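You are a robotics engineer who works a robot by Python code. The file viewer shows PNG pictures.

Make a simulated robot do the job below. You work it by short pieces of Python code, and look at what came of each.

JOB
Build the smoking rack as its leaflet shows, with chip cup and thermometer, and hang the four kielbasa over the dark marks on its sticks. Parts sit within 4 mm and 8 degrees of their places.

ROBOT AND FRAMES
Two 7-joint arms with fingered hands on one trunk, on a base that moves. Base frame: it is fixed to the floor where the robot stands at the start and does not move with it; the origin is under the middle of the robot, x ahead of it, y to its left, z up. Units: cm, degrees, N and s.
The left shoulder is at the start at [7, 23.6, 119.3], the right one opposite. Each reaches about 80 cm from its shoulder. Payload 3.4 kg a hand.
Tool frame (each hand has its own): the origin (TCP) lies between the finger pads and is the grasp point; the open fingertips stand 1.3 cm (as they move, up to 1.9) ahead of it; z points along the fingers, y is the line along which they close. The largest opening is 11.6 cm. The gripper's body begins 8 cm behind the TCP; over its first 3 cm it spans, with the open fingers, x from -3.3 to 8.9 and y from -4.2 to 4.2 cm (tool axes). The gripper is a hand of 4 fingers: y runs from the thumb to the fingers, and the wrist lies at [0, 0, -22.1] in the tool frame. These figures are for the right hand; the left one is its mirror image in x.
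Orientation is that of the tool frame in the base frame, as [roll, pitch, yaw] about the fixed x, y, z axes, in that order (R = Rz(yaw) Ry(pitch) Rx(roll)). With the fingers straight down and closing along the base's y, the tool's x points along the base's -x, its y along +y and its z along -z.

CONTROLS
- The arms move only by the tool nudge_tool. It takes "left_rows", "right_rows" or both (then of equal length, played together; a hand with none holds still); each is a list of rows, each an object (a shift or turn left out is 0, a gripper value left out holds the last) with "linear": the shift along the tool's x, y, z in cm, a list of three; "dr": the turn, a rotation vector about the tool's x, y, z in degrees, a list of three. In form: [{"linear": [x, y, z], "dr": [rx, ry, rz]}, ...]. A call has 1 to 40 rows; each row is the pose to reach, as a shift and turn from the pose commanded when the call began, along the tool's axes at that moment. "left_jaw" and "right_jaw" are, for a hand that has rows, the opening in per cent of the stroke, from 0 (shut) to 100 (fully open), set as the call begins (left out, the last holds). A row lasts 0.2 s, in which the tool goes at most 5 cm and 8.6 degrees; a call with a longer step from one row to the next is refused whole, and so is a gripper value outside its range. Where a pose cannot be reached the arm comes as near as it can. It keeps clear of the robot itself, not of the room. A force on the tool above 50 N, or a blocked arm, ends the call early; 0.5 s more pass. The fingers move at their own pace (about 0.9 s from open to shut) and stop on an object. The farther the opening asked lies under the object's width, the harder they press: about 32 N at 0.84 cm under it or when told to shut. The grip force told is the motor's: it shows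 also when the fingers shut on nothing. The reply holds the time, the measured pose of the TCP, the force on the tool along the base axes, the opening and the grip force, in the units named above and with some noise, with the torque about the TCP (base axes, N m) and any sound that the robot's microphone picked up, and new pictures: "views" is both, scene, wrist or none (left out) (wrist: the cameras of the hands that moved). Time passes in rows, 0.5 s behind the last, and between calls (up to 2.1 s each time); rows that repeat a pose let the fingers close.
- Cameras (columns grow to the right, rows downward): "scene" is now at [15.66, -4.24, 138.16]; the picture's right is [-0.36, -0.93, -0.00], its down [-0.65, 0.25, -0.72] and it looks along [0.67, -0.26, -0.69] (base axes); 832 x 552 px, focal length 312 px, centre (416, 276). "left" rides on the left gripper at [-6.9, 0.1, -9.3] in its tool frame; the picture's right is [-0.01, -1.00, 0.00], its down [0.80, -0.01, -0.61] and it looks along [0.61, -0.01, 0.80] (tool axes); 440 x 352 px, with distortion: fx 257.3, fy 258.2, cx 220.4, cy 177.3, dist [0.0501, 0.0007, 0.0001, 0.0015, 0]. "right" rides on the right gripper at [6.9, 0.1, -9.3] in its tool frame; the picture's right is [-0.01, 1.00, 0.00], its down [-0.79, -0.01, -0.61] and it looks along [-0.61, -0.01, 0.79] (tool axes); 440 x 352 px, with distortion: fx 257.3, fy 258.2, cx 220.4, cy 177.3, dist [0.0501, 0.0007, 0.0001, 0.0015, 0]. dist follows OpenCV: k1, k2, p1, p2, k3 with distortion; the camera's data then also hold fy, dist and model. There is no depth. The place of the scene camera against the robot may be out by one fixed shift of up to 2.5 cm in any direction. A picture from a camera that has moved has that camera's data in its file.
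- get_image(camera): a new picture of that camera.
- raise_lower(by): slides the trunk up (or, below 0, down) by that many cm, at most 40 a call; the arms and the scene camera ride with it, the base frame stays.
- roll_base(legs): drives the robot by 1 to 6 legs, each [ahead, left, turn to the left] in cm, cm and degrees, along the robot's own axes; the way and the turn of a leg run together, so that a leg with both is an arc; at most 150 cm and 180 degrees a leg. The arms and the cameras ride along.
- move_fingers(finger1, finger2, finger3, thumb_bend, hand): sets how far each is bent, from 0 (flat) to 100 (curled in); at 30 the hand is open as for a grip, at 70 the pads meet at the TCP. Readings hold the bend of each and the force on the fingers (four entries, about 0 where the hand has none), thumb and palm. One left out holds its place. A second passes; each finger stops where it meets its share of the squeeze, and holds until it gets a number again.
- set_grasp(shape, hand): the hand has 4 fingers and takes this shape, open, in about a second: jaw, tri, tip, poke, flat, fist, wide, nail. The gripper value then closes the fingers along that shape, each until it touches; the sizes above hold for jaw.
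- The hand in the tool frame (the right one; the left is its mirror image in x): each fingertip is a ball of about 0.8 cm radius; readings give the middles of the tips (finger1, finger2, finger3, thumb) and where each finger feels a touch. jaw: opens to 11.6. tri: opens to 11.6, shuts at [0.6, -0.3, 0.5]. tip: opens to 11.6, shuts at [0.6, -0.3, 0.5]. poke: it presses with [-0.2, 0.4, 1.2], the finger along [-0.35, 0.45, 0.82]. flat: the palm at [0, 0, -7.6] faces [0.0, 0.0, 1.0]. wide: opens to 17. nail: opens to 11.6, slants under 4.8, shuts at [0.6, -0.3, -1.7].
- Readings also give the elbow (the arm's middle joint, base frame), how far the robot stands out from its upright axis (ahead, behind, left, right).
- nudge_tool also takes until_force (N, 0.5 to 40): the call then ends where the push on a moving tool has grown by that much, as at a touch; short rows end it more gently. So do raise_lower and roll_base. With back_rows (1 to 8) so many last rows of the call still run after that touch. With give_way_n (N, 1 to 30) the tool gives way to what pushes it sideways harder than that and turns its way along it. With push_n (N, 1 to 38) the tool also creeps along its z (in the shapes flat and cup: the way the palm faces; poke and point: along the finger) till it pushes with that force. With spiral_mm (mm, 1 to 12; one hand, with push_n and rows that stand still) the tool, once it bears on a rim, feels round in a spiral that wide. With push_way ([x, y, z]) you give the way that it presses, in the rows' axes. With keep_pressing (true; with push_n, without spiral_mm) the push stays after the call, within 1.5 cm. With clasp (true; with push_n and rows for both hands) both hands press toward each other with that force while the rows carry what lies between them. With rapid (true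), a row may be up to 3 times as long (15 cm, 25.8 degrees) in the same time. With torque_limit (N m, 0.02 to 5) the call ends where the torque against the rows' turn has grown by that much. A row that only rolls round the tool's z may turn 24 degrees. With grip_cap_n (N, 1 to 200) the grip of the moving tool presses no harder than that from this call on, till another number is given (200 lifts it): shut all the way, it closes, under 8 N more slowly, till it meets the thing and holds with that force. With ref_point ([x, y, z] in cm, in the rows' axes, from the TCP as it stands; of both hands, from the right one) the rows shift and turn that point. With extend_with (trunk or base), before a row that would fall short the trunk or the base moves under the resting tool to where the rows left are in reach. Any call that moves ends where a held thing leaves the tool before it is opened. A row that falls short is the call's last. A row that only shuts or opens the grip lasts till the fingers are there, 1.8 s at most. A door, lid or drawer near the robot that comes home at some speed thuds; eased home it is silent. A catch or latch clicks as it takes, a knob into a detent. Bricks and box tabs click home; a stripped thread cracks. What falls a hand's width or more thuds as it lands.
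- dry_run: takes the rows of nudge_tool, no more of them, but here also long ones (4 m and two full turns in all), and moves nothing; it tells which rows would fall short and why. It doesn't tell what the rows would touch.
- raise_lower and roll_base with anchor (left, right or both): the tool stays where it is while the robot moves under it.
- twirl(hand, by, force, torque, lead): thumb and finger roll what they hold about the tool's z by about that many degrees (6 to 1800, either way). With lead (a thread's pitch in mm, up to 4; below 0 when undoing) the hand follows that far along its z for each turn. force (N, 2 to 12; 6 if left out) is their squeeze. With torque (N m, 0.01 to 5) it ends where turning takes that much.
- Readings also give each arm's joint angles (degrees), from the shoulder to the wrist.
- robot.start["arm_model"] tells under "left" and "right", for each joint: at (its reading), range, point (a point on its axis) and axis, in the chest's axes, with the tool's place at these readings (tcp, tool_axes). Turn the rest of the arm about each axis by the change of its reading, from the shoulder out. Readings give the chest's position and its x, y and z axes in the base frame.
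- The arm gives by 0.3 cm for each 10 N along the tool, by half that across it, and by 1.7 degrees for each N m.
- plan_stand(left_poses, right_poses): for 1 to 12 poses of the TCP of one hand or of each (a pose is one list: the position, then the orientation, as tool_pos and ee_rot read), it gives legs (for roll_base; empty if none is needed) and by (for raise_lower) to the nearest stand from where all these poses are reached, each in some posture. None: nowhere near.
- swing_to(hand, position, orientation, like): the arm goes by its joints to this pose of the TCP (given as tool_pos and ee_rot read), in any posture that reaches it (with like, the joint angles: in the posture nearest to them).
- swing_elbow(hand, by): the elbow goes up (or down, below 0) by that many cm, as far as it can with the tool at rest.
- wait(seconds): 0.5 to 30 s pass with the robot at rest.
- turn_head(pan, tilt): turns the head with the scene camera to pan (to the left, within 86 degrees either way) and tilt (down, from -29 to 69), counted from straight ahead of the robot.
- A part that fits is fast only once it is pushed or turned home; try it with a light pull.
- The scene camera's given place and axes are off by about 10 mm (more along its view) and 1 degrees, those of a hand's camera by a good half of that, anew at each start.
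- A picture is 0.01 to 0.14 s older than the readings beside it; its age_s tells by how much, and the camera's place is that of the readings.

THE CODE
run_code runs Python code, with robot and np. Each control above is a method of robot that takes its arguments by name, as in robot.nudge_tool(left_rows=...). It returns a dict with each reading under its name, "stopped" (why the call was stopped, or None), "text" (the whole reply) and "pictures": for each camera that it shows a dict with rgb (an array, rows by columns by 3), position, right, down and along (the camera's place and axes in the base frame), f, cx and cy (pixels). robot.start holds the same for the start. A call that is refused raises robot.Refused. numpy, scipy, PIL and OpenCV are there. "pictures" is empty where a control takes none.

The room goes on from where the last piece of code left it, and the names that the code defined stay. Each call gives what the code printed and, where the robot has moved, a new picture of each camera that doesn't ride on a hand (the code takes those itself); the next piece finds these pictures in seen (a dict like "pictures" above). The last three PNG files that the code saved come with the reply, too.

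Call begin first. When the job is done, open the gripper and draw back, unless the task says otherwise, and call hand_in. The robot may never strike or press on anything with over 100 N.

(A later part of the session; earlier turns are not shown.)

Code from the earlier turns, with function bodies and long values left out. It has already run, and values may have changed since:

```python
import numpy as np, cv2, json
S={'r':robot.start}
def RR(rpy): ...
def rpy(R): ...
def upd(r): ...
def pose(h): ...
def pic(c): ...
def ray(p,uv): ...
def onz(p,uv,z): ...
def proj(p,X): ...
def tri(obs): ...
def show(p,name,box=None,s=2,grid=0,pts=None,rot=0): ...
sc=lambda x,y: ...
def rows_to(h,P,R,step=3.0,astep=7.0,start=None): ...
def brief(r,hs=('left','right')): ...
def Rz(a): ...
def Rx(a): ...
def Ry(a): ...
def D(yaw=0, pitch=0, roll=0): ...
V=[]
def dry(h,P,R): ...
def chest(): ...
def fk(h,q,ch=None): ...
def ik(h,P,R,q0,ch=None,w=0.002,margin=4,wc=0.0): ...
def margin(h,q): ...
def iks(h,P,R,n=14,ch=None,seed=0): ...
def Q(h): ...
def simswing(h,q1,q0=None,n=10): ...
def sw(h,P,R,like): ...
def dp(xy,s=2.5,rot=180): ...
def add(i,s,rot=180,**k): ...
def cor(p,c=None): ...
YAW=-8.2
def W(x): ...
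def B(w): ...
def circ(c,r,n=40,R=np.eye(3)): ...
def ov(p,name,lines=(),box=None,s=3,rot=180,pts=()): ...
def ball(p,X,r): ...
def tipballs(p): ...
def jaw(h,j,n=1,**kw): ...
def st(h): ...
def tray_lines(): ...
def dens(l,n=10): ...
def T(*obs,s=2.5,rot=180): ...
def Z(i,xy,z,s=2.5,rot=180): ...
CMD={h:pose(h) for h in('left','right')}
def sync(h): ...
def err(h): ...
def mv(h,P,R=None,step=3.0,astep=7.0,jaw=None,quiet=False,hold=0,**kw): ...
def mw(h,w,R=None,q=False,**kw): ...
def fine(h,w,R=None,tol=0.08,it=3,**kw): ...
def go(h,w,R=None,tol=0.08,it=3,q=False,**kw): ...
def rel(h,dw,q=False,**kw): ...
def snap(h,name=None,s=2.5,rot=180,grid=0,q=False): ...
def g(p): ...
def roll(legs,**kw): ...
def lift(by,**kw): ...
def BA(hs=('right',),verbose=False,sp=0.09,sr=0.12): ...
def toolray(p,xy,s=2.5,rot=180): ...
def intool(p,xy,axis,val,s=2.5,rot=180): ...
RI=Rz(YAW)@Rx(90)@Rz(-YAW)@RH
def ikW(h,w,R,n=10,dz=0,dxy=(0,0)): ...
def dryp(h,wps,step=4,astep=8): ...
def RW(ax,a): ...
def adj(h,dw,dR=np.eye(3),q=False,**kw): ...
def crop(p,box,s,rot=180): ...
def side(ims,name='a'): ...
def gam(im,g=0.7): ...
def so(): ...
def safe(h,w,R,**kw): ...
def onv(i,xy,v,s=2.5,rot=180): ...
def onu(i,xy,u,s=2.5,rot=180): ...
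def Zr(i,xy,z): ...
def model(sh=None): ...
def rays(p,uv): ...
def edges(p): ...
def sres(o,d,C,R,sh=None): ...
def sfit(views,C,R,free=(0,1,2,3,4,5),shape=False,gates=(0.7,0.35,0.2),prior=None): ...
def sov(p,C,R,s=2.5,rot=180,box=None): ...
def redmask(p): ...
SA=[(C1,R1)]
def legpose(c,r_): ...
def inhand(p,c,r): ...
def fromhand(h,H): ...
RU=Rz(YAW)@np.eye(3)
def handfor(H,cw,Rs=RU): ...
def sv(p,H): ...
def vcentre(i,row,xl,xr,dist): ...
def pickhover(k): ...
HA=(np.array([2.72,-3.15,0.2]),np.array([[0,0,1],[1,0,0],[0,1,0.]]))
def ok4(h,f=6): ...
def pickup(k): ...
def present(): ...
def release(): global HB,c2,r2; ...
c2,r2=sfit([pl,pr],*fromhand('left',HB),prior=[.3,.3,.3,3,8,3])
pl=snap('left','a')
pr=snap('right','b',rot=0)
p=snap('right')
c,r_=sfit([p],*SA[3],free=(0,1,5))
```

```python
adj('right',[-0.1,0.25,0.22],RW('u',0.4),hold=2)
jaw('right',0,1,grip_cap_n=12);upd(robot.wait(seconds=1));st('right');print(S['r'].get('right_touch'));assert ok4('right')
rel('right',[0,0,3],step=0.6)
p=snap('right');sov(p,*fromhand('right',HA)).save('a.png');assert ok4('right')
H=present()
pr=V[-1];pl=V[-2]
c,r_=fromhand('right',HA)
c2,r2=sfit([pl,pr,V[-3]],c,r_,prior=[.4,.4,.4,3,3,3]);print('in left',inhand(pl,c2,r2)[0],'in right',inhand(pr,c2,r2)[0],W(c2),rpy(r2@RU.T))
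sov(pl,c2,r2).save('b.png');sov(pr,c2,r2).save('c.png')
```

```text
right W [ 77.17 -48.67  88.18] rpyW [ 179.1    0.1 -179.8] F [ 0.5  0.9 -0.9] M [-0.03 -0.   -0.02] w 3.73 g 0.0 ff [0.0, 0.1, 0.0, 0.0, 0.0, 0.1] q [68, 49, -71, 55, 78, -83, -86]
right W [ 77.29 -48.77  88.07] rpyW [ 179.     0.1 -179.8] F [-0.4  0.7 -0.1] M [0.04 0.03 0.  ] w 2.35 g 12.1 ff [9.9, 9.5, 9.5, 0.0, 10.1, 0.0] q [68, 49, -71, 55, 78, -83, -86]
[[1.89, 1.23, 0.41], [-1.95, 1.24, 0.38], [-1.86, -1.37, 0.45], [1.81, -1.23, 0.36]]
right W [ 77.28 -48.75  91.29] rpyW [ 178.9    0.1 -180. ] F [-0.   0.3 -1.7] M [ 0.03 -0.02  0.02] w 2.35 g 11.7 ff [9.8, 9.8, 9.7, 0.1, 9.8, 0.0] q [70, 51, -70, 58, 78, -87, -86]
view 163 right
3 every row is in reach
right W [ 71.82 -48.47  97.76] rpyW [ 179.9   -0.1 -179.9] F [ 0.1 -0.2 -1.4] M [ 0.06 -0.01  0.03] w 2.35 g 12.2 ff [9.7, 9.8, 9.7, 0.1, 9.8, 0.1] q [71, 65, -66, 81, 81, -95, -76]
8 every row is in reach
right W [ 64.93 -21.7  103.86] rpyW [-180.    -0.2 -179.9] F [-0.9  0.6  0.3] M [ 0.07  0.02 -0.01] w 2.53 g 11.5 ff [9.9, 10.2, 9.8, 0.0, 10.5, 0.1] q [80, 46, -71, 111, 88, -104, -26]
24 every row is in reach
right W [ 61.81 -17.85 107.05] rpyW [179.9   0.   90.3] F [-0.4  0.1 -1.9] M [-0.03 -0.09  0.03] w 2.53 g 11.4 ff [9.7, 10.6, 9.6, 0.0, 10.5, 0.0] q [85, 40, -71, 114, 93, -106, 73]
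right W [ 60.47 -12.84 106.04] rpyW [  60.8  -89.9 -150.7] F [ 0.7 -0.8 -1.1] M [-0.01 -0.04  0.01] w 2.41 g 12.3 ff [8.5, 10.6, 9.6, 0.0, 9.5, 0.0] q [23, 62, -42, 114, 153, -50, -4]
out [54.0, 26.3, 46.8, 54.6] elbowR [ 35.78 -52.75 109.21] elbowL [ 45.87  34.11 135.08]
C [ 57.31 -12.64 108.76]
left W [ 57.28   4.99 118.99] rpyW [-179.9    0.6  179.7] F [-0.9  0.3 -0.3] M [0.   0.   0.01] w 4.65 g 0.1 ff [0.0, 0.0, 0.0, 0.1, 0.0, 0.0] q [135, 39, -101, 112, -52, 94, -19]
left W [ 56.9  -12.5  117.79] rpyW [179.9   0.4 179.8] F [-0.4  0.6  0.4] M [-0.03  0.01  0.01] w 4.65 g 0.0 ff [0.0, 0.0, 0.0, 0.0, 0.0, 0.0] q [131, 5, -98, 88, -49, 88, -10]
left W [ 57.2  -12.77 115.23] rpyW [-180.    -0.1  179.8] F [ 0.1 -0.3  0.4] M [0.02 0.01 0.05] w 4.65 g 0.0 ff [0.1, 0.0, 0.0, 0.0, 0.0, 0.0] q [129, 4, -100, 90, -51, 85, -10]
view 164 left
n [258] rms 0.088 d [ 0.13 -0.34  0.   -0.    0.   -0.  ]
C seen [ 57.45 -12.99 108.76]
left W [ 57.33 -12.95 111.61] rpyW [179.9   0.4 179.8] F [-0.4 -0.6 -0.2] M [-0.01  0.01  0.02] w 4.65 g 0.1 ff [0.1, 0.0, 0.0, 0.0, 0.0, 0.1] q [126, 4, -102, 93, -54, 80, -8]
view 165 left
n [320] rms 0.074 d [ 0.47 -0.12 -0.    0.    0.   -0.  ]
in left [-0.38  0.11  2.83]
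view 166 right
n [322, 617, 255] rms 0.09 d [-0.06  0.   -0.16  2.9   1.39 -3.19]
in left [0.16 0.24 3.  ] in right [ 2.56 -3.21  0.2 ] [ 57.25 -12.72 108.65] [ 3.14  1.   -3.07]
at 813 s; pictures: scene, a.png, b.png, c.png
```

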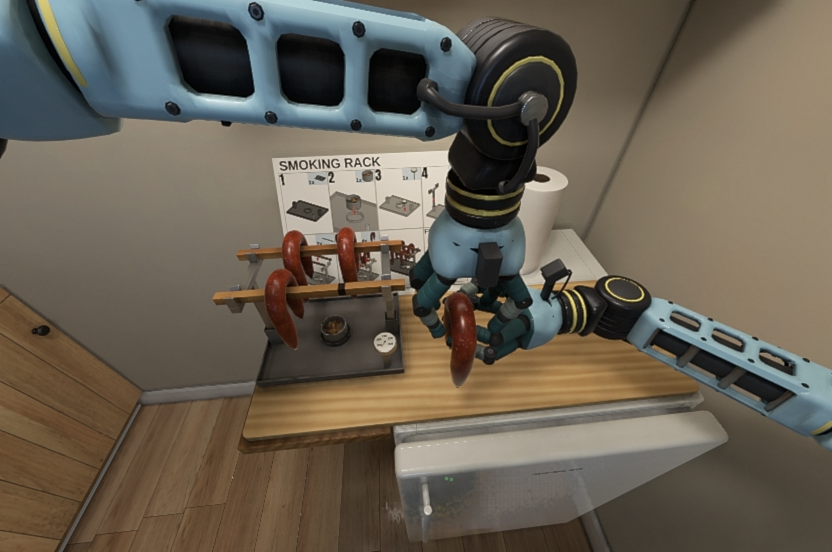

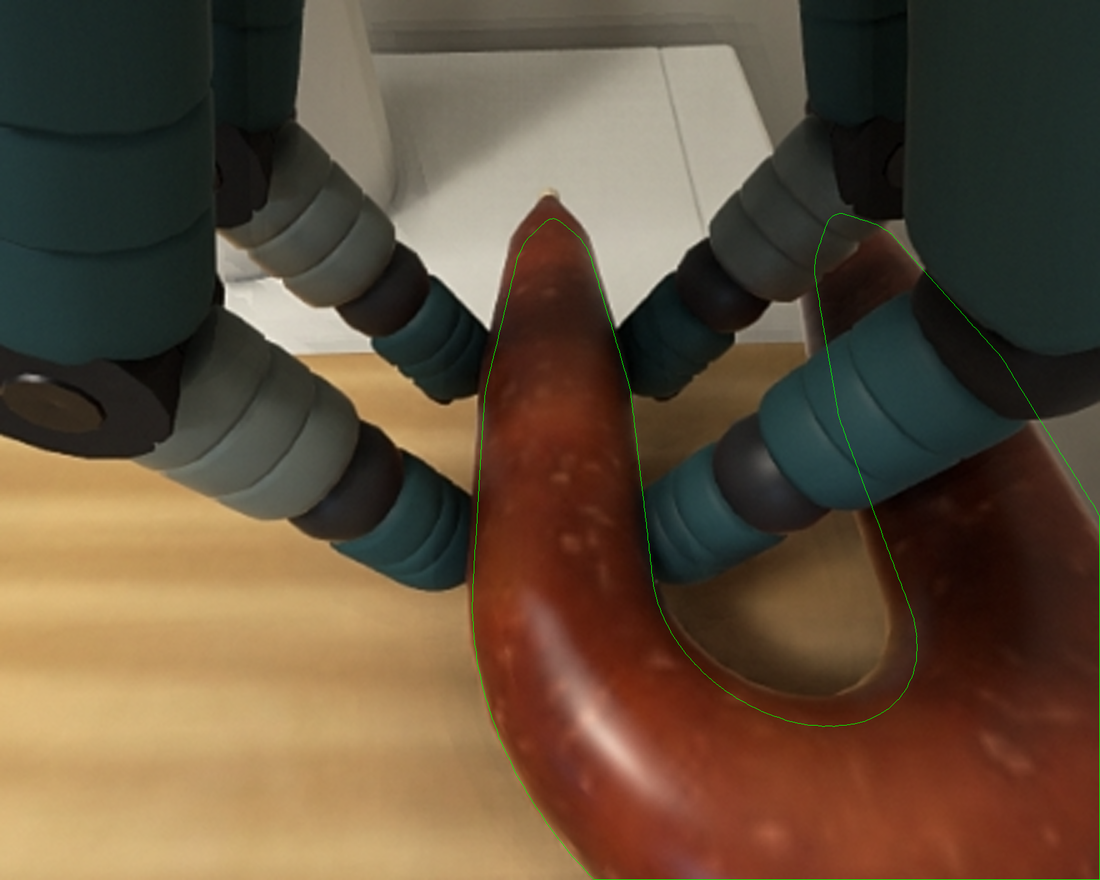

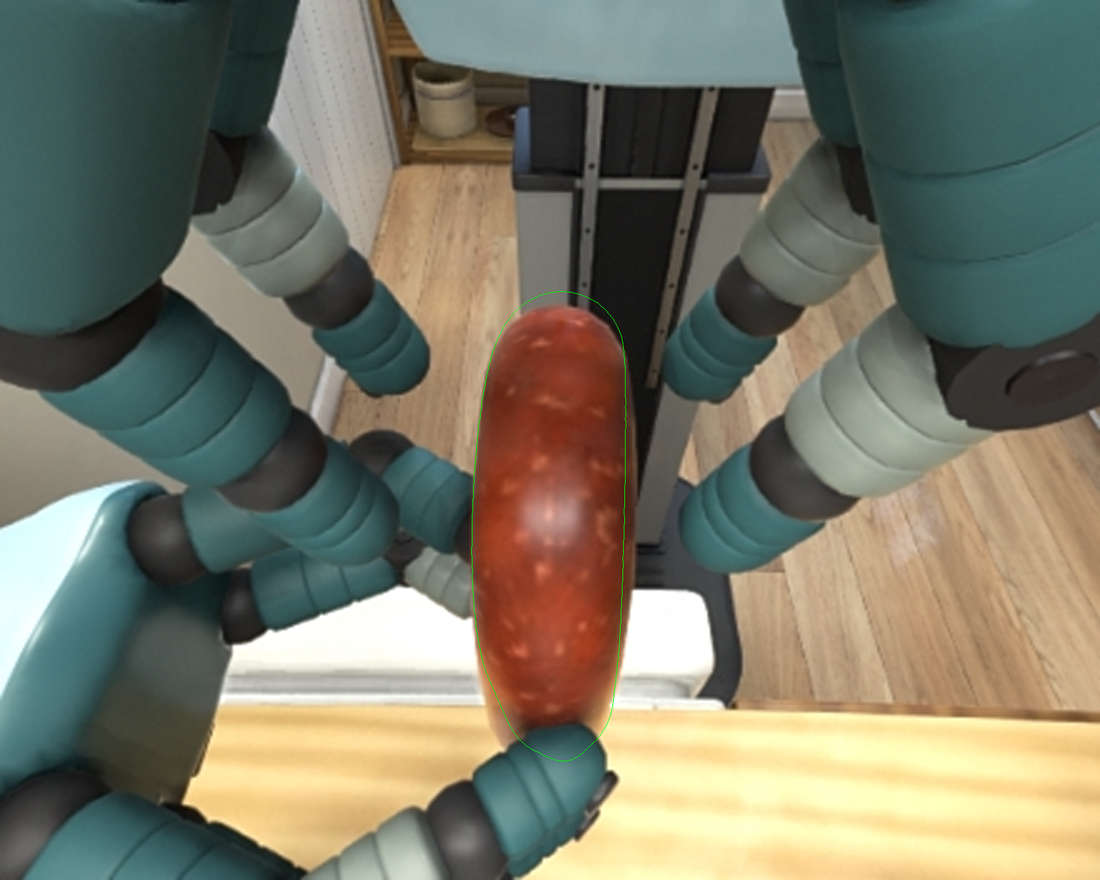

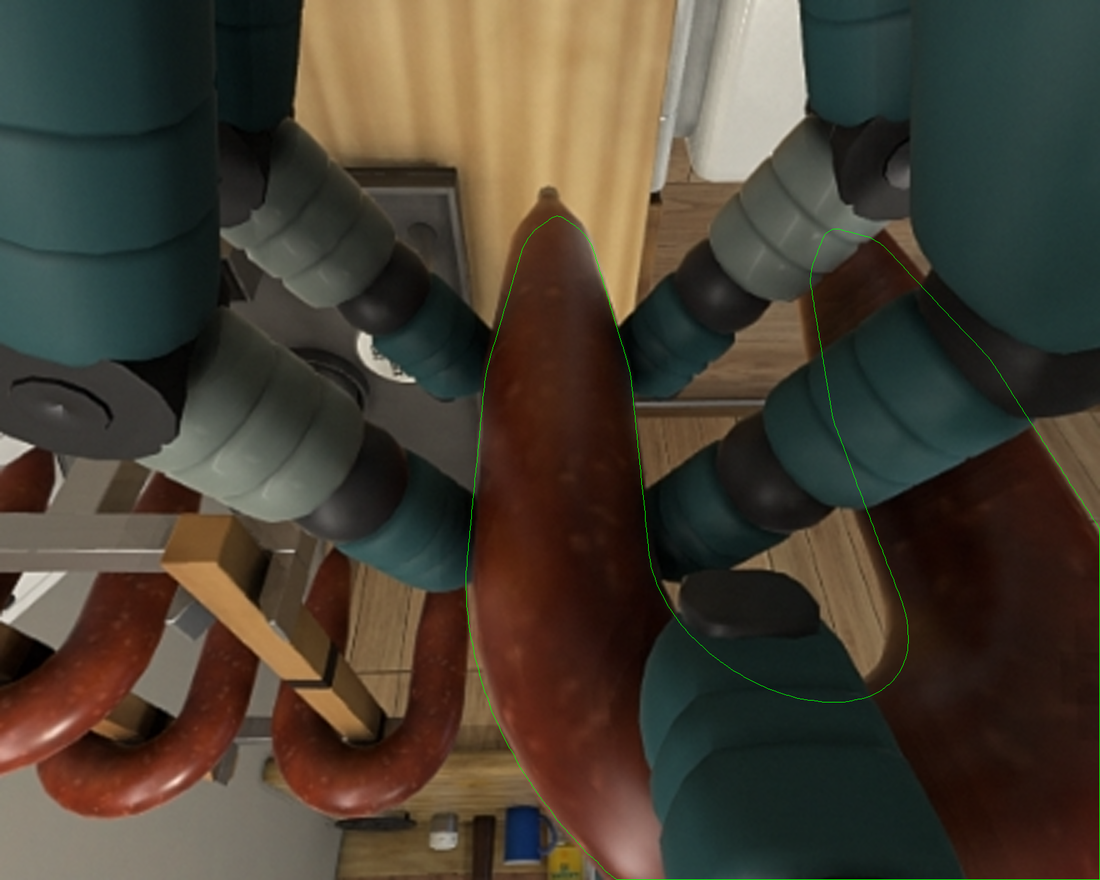

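```python
for i in (129,128,130,144,165):
    p=V[i]
    if p['h']!='left': continue
    c=p['tp']+p['tR']@np.array([-0.2,0,2.7]) if i!=130 else p['tp']+p['tR']@np.array([0.1,0,2.98])
    c2,r2=sfit([p],c,RU,prior=[1,1,1,1.5,0.5,1.5],gates=(0.5,0.3,0.2,0.12));print(i,W(p['tp']),inhand(p,c2,r2)[0])
    if i==165: sov(p,c2,r2).save('a.png')
for i in (145,166):
    p=V[i];c=p['tp']+p['tR']@np.array([2.6,-2.95,0.3])
    c2,r2=sfit([p],c,p['tR']@HA[1],prior=[.4,.4,.4,2,2,2],gates=(0.4,0.25,0.12));print(i,inhand(p,c2,r2)[0],W(c2),inhand(V[i-1],c2,r2)[0])
sov(p,c2,r2).save('b.png')
```

```text
n [374] rms 0.057 d [-0.09  0.03 -0.19  0.15 12.42 -2.21]
128 [ 57.43 -12.81 111.56] [-0.11  0.03  2.89]
n [393] rms 0.035 d [-0.29 -0.13 -0.37 -0.67  3.79 -0.84]
130 [ 57.57 -12.74 111.68] [ 0.39 -0.13  3.35]
n [312] rms 0.043 d [-0.07  0.05 -0.13  3.1   0.   -1.53]
144 [ 57.5  -12.81 111.26] [-0.13  0.05  2.83]
n [321] rms 0.05 d [-0.03  0.12 -0.32 -0.16 -0.01 -1.66]
165 [ 57.38 -12.96 111.65] [-0.16  0.12  3.02]
n [531] rms 0.046 d [-0.29  0.42 -0.13 -0.16 -0.87  1.12]
145 [ 2.46 -3.24  0.72] [ 57.34 -12.46 108.27] [0.15 0.35 2.99]
n [538] rms 0.047 d [-0.33  0.17 -0.05  1.36 -0.07 -1.03]
166 [ 2.55 -3.28  0.47] [ 57.18 -12.45 108.65] [0.23 0.5  3.  ]
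at 813 s; pictures: a.png, b.png
```

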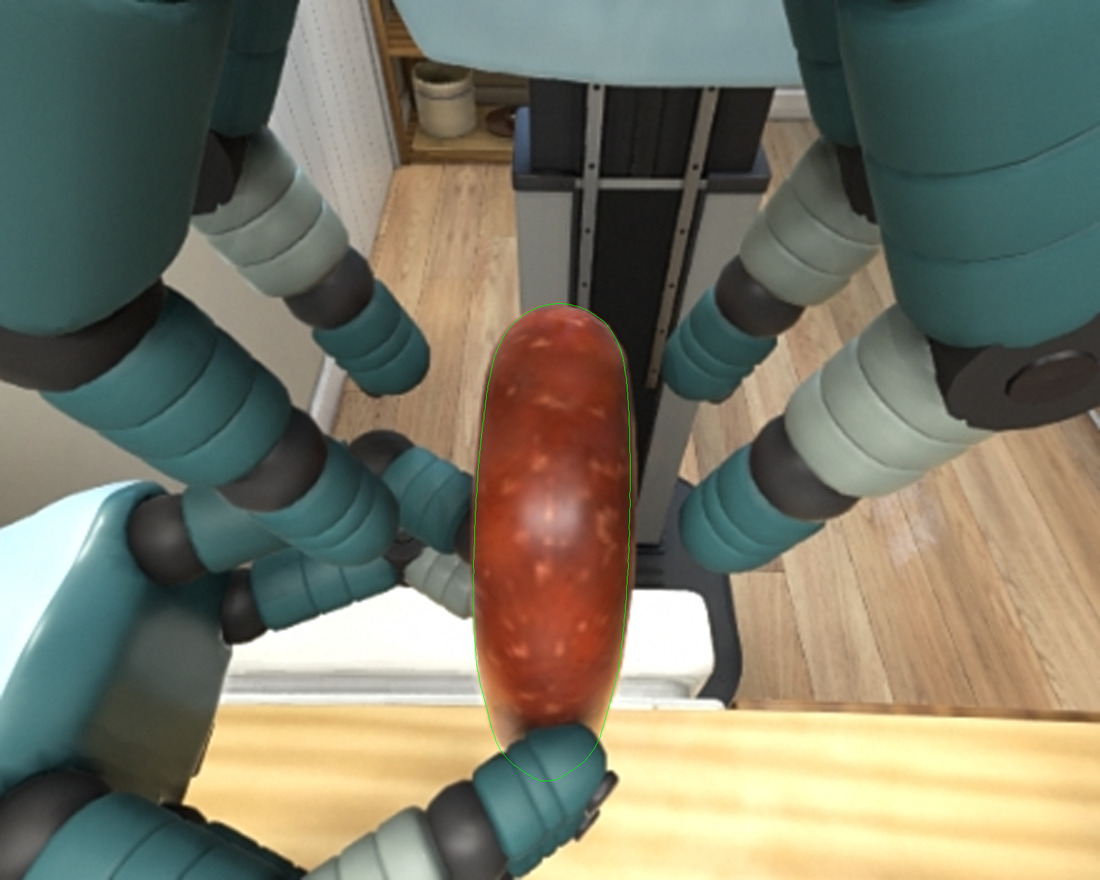

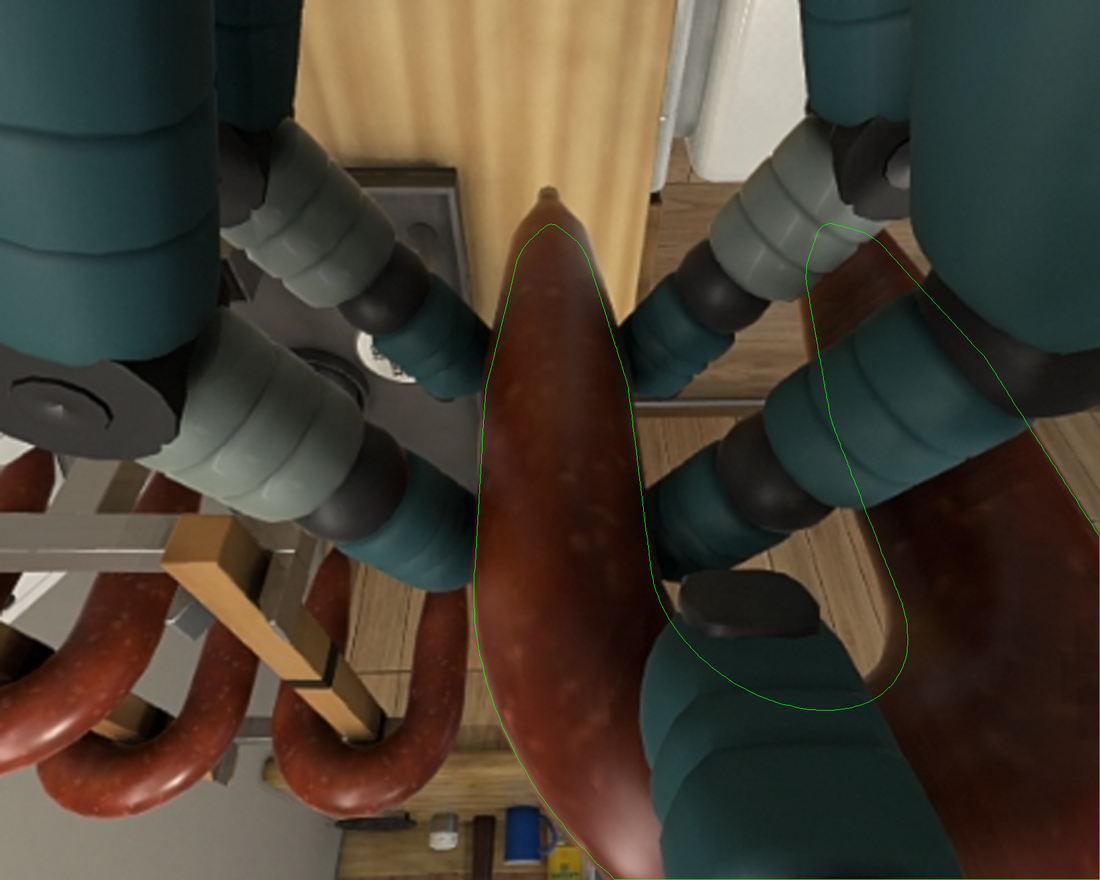

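```python
def touches(h,n=6):
    A=[];Tp=[];F=[]
    for i in range(n):
        r=upd(robot.wait(seconds=0.5));t=r[h+'_touch']
        if all(x is not None for x in t): A.append(t)
        Tp.append(r[h+'_fingertips']);F.append(r[h+'_mean force'])
    A=np.mean(A,0);Tp=np.mean(Tp,0);print('tips\n',Tp,'\ntouch-tip\n',A-Tp,'F',W(np.mean(F,0)));return A,Tp
adj('left',[0.33,0.1,-0.17],hold=2)
pl=snap('left','a')
jaw('left',0,1,grip_cap_n=12); upd(robot.wait(seconds=1));st('left');st('right')
A,Tp=touches('left')
pl=snap('left','b')
```

```text
left W [ 57.72 -13.05 111.46] rpyW [179.9   0.3 179.8] F [0.3 0.3 0.2] M [-0.    0.01  0.01] w 4.65 g 0.0 ff [0.1, 0.0, 0.1, 0.0, 0.0, 0.1] q [126, 4, -103, 93, -54, 80, -8]
view 167 left
left W [ 57.71 -13.02 111.42] rpyW [180.    0.3 179.8] F [0.1 0.9 0.1] M [0.06 0.05 0.  ] w 2.34 g 11.8 ff [9.6, 10.8, 9.9, 0.1, 9.2, 0.0] q [126, 4, -103, 93, -54, 80, -8]
right W [ 60.46 -12.94 106.13] rpyW [  8.8 -89.8 -98.6] F [-0.6 -0.9 -0.8] M [-0.   -0.05  0.04] w 2.47 g 11.8 ff [9.7, 10.3, 10.2, 0.0, 9.8, 0.0] q [23, 62, -42, 114, 153, -50, -4]
tips
 [[-1.93  1.91  0.35]
 [ 1.86  1.86  0.43]
 [ 1.91 -1.7   0.37]
 [-1.76 -1.69  0.31]] 
touch-tip
 [[ 0.03 -0.52  0.05]
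 [ 0.04 -0.47 -0.04]
 [-0.01  0.41  0.02]
 [-0.03  0.38 -0.02]] F [ 0.27  1.07 -0.13]
view 168 left
at 821 s; pictures: scene, a.png, b.png
```

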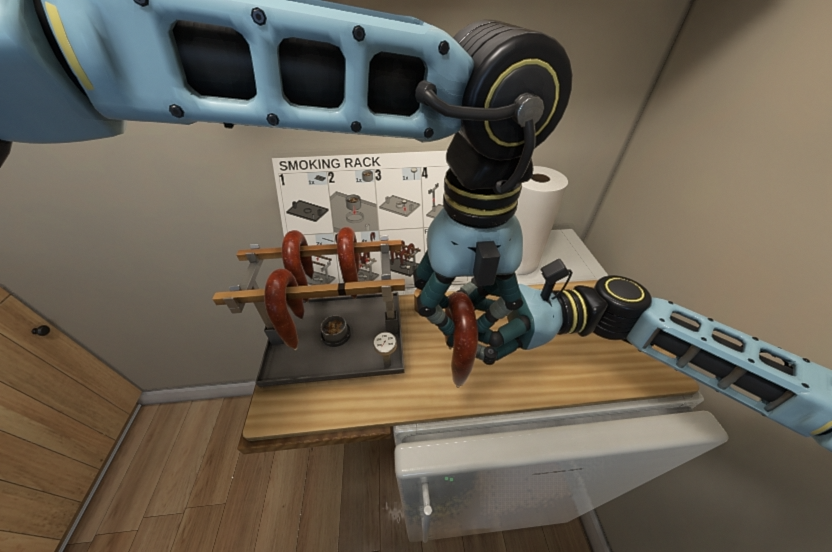

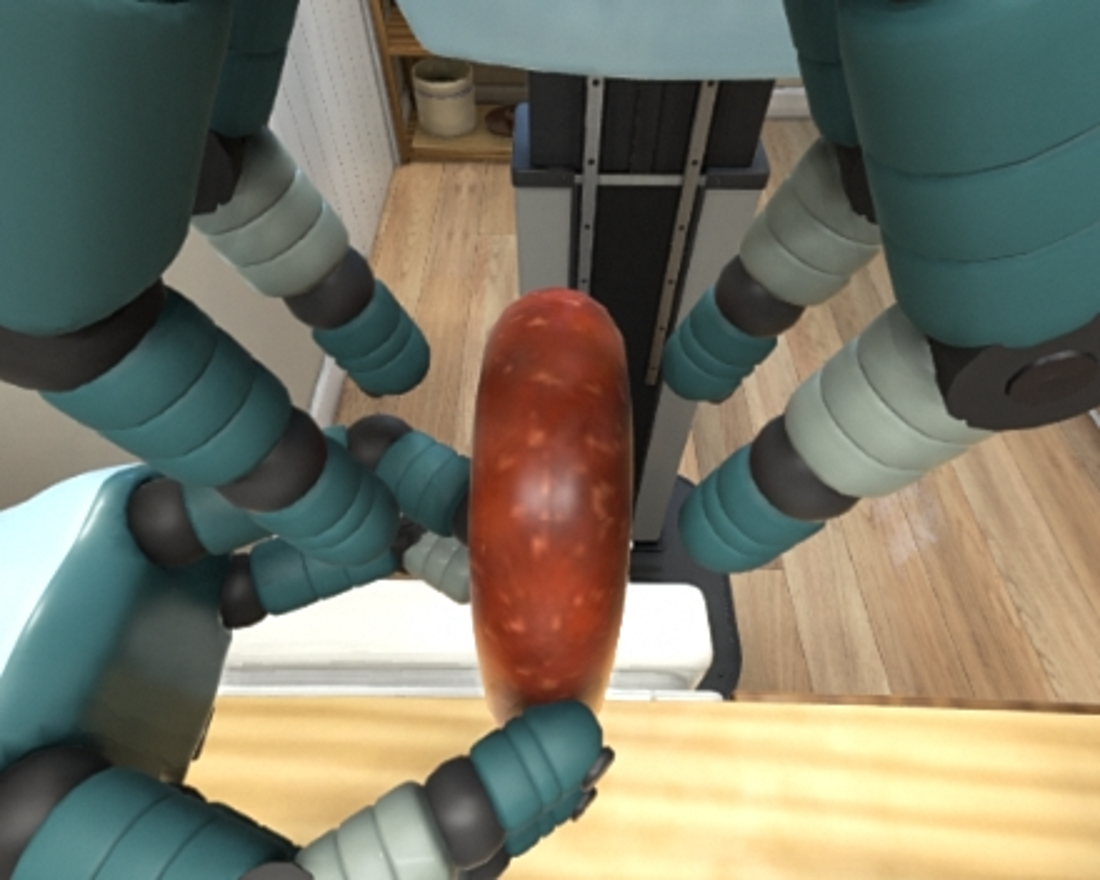

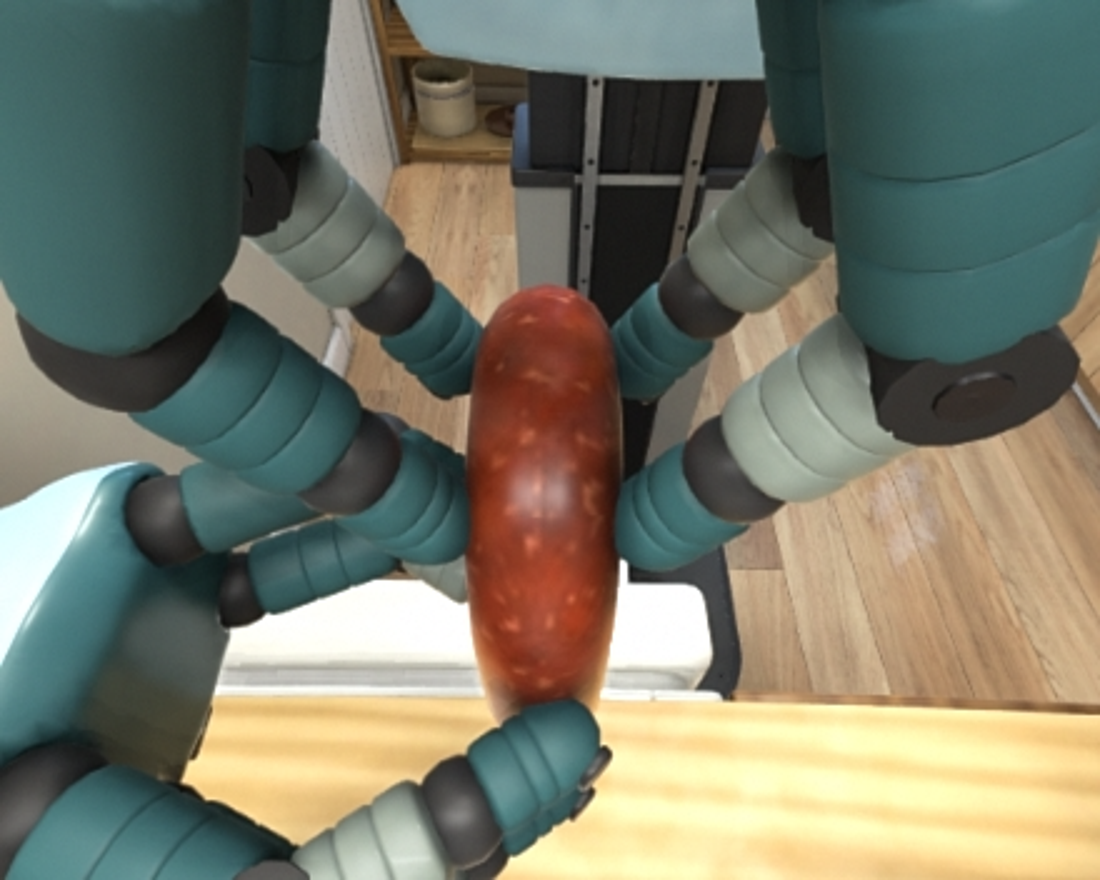

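```python
c,r_=fromhand('right',HA); jaw('right',31,4); st('right');st('left')
A,Tp=touches('left',4);assert ok4('left')
r=adj('right',[0,-4,0],step=0.8,until_force=3); assert not r['stopped']
adj('right',[-1,-7,0],step=2); jaw('right',100,4)
pl=snap('left');pr=snap('right')
c2,r2=sfit([pl,pr],c+B([0.25,-0.3,0]),r_,prior=[.4,.4,.4,3,3,3]); HB=inhand(pl,c2,r2)
print(HB[0], W(c2), rpy(r2@RU.T)); sov(pl,c2,r2).save('a.png'); sov(pr,c2,r2,rot=0).save('b.png'); print(ok4('left'))
```

```text
right W [ 60.63 -12.93 105.97] rpyW [-33.  -89.9 -56.8] F [0.7 0.4 0.2] M [ 0.01 -0.01 -0.03] w 3.63 g 0.0 ff [0.0, 0.1, 0.0, 0.0, 0.0, 0.1] q [23, 62, -42, 114, 153, -50, -4]
left W [ 57.71 -13.04 111.41] rpyW [179.9   0.5 179.8] F [-0.  -1.2 -0.7] M [0.01 0.02 0.01] w 2.32 g 11.7 ff [9.1, 11.1, 10.7, 0.0, 9.5, 0.0] q [126, 4, -103, 93, -54, 80, -8]
tips
 [[-1.93  1.91  0.35]
 [ 1.86  1.86  0.43]
 [ 1.91 -1.75  0.36]
 [-1.86 -1.79  0.42]] 
touch-tip
 [[ 0.05 -0.65  0.05]
 [ 0.05 -0.55 -0.02]
 [-0.02  0.52  0.03]
 [ 0.06  0.6  -0.01]] F [ 0.18 -0.11 -0.21]
right W [ 60.38 -16.86 105.99] rpyW [-43.4 -89.9 -46.6] F [-0.2 -0.2 -0.2] M [ 0.02  0.03 -0.01] w 3.63 g 0.0 ff [0.1, 0.0, 0.0, 0.0, 0.0, 0.1] q [12, 63, -29, 112, 152, -58, -3]
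right W [ 59.45 -24.03 105.9 ] rpyW [-90. -90.   0.] F [0.1 0.2 0.6] M [-0.    0.01  0.01] w 3.63 g 0.0 ff [0.0, 0.1, 0.0, 0.0, 0.0, 0.0] q [-5, 61, -5, 108, 150, -72, -1]
view 169 left
view 170 right
n [357, 580] rms 0.063 d [-0.22  0.16 -0.24  0.93 -0.65 -0.48]
[0.43 0.07 2.89] [ 57.32 -12.88 108.59] [ 0.98 -0.91 -0.39]
True
at 831 s; pictures: scene, a.png, b.png
```

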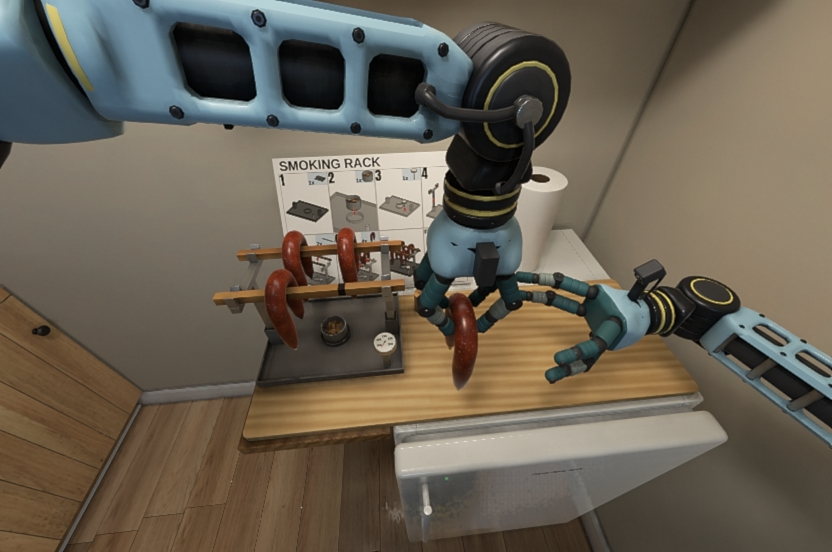

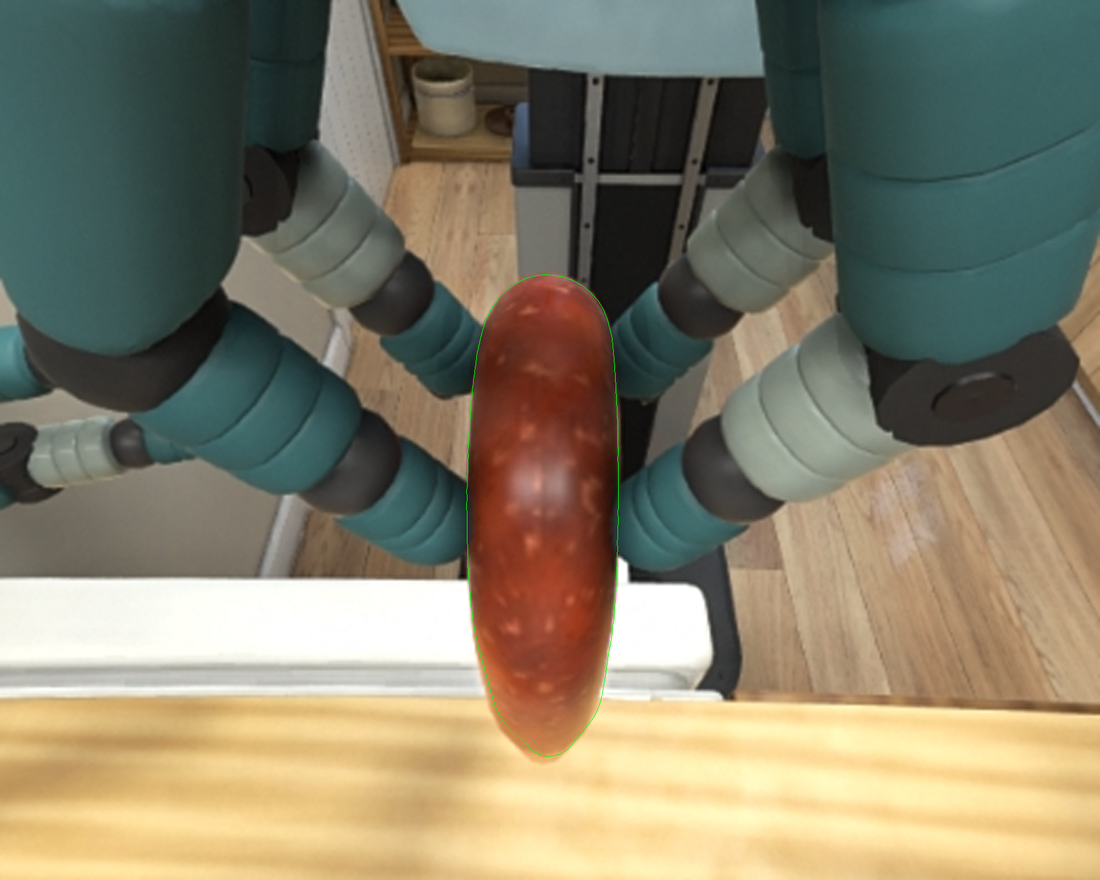

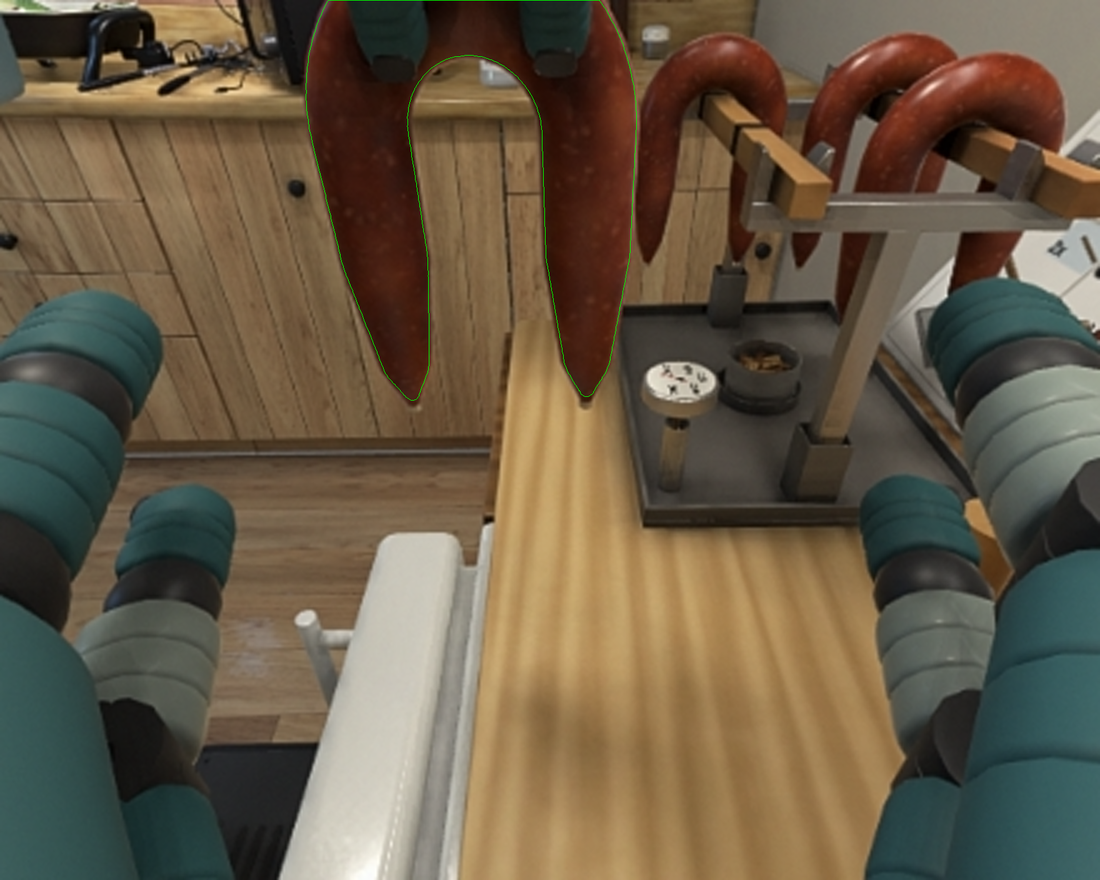

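```python
mw('left',[58.5,-12.7,118.2],D(0),step=1.5)
mw('left',[58.5,2.4,118.3],D(0),step=2);assert ok4('left')
tw,tR=handfor(HB,[68.95,2.4,115.3]);print(tw,rpy(Rz(-YAW)@tR))
assert 'every' in dryp('left',[(tw,tR),(tw-[0,0,11.7],tR)])['text']
safe('right',[64,-20,109],RI);safe('right',[68.5,-15,108],RI)
go('left',tw,tR,step=1.5,it=1,until_force=3)
pl=snap('left','a');pr=snap('right','b',rot=0)
```

```text
left W [ 58.19 -12.57 118.35] rpyW [179.8   0.2 179.7] F [ 0.1 -0.5 -1.8] M [0.02 0.02 0.02] w 2.32 g 12.3 ff [8.9, 11.2, 10.8, 0.1, 9.2, 0.0] q [131, 4, -99, 85, -50, 89, -12]
left W [ 58.28   2.51 118.21] rpyW [-180.     0.4  179.8] F [ 0.1  0.4 -2. ] M [-0.02 -0.03  0.03] w 2.32 g 12.3 ff [8.8, 11.1, 10.9, 0.0, 9.2, 0.0] q [133, 34, -101, 108, -53, 92, -18]
[ 69.4    2.38 118.19] [-179.01   -0.27 -179.82]
6 every row is in reach
2 every row is in reach
right W [ 63.77 -19.81 109.05] rpyW [-46.7 -89.9 -43. ] F [ 0.7 -0.4  0. ] M [-0.01 -0.03 -0.01] w 11.5 g 0.0 ff [0.0, 0.0, 0.0, 0.1, 0.0, 0.1] q [13, 53, -15, 105, 141, -69, 11]
2 every row is in reach
right W [ 68.35 -14.95 107.94] rpyW [-89.9 -90.    0. ] F [-0.  -0.5  0.4] M [0.02 0.05 0.04] w 11.5 g 0.1 ff [0.1, 0.0, 0.0, 0.0, 0.1, 0.0] q [26, 42, -25, 96, 133, -68, 13]
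left W [ 69.36   2.39 118.27] rpyW [-178.6   -0.3 -179.6] F [ 0.6  0.4 -1.6] M [0.02 0.01 0.02] w 2.34 g 12.3 ff [8.2, 12.1, 11.2, 0.0, 9.1, 0.0] q [126, 24, -105, 82, -57, 94, -34]
view 171 left
view 172 right
at 845 s; pictures: scene, a.png, b.png
```

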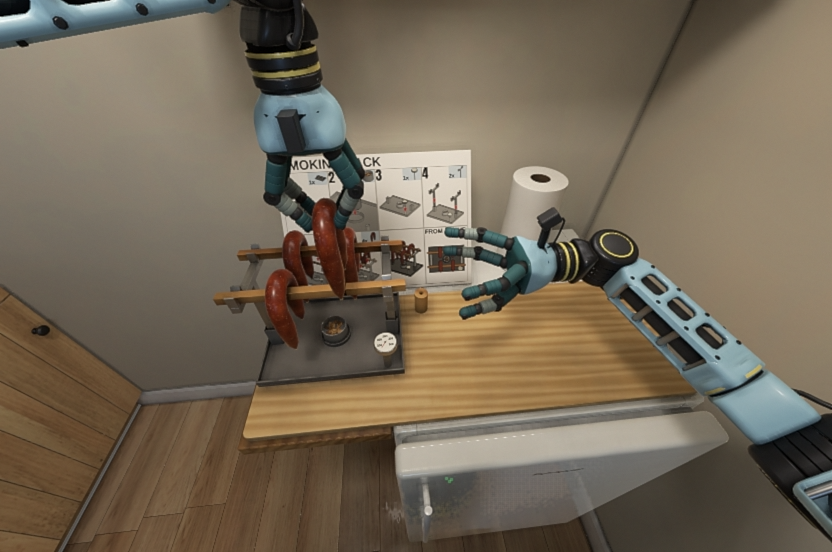

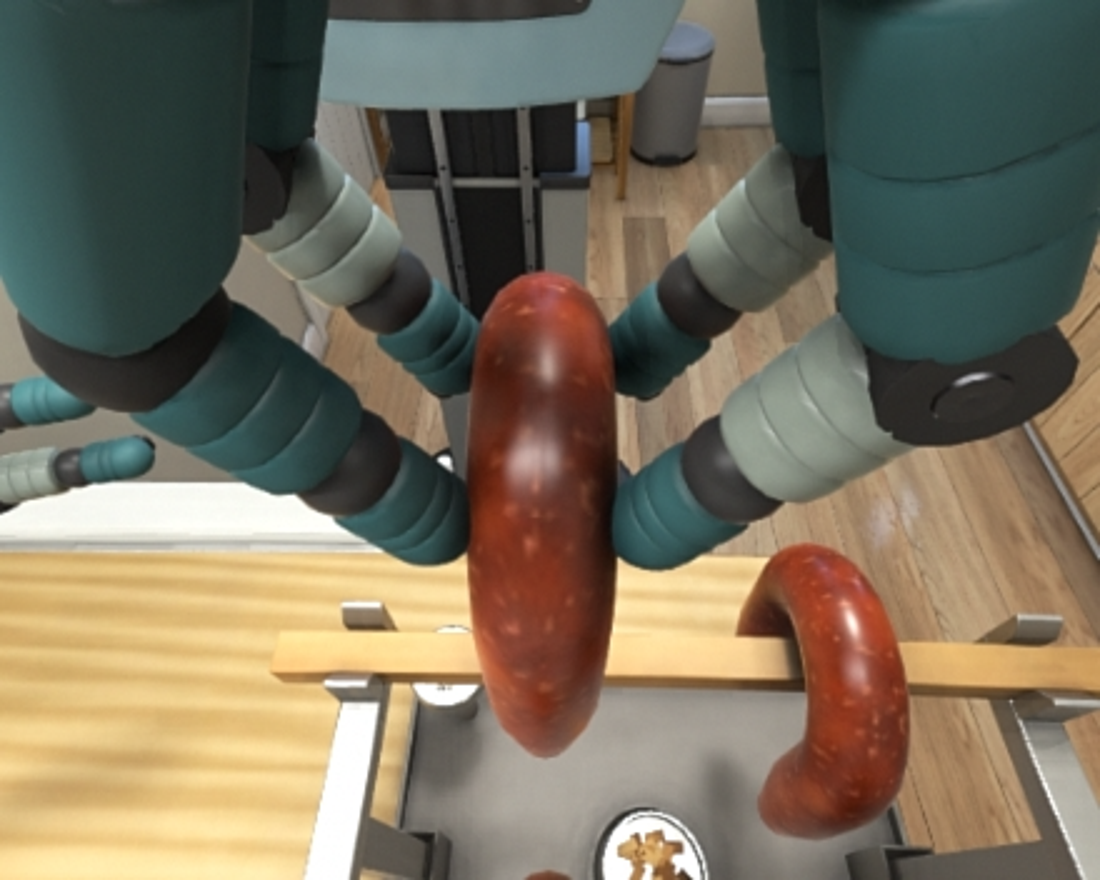

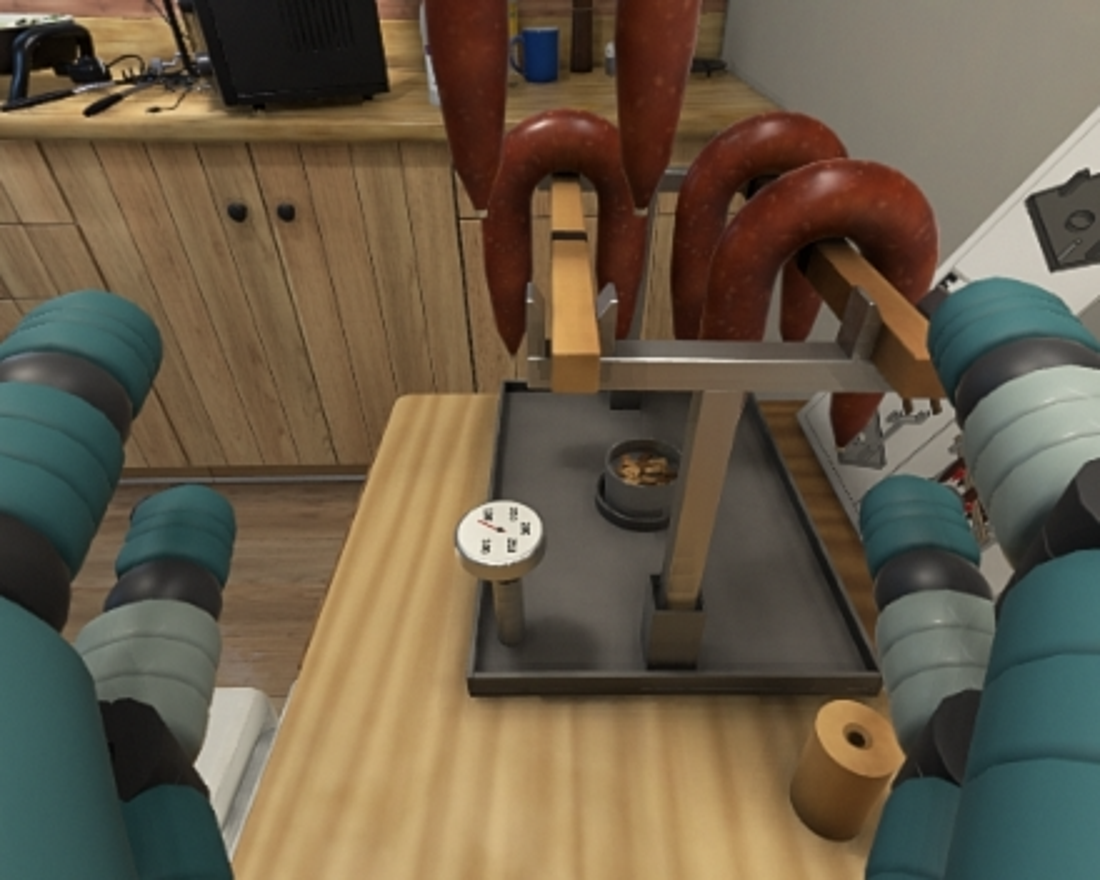

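```python
print(Z(171,(280,632),105.25),Z(171,(271,671),105.25),vcentre(171,500,468,617,10.6))
r=rel('left',[0.2,0,-9.5],step=1.0,until_force=3)
pl=snap('left','a');pr=snap('right','b',rot=0)
c2,r2=sfit([pl,pr],*fromhand('left',HB),prior=[.3,.3,.3,3,5,3]);HB2=inhand(pl,c2,r2);print(HB2[0],W(c2),rpy(Rz(-YAW)@r2@RU.T@Rz(YAW)))
```

```text
[ 68.39  -7.12 105.25] [ 69.7   -7.04 105.25] [ 70.99   2.4  118.05]
left W [ 69.76   2.55 108.93] rpyW [-178.6   -0.3 -179.6] F [ 0.6 -0.7 -2.5] M [0.02 0.01 0.  ] w 2.33 g 11.2 ff [8.5, 11.8, 11.1, 0.0, 9.2, 0.0] q [118, 26, -109, 90, -64, 84, -31]
view 173 left
view 174 right
n [369, 293] rms 0.066 d [-0.15 -0.18 -0.   -0.62 -0.15  0.66]
[ 0.58 -0.11  2.9 ] [ 69.16   2.35 106.02] [-1.02 -0.12  0.88]
at 850 s; pictures: scene, a.png, b.png
```

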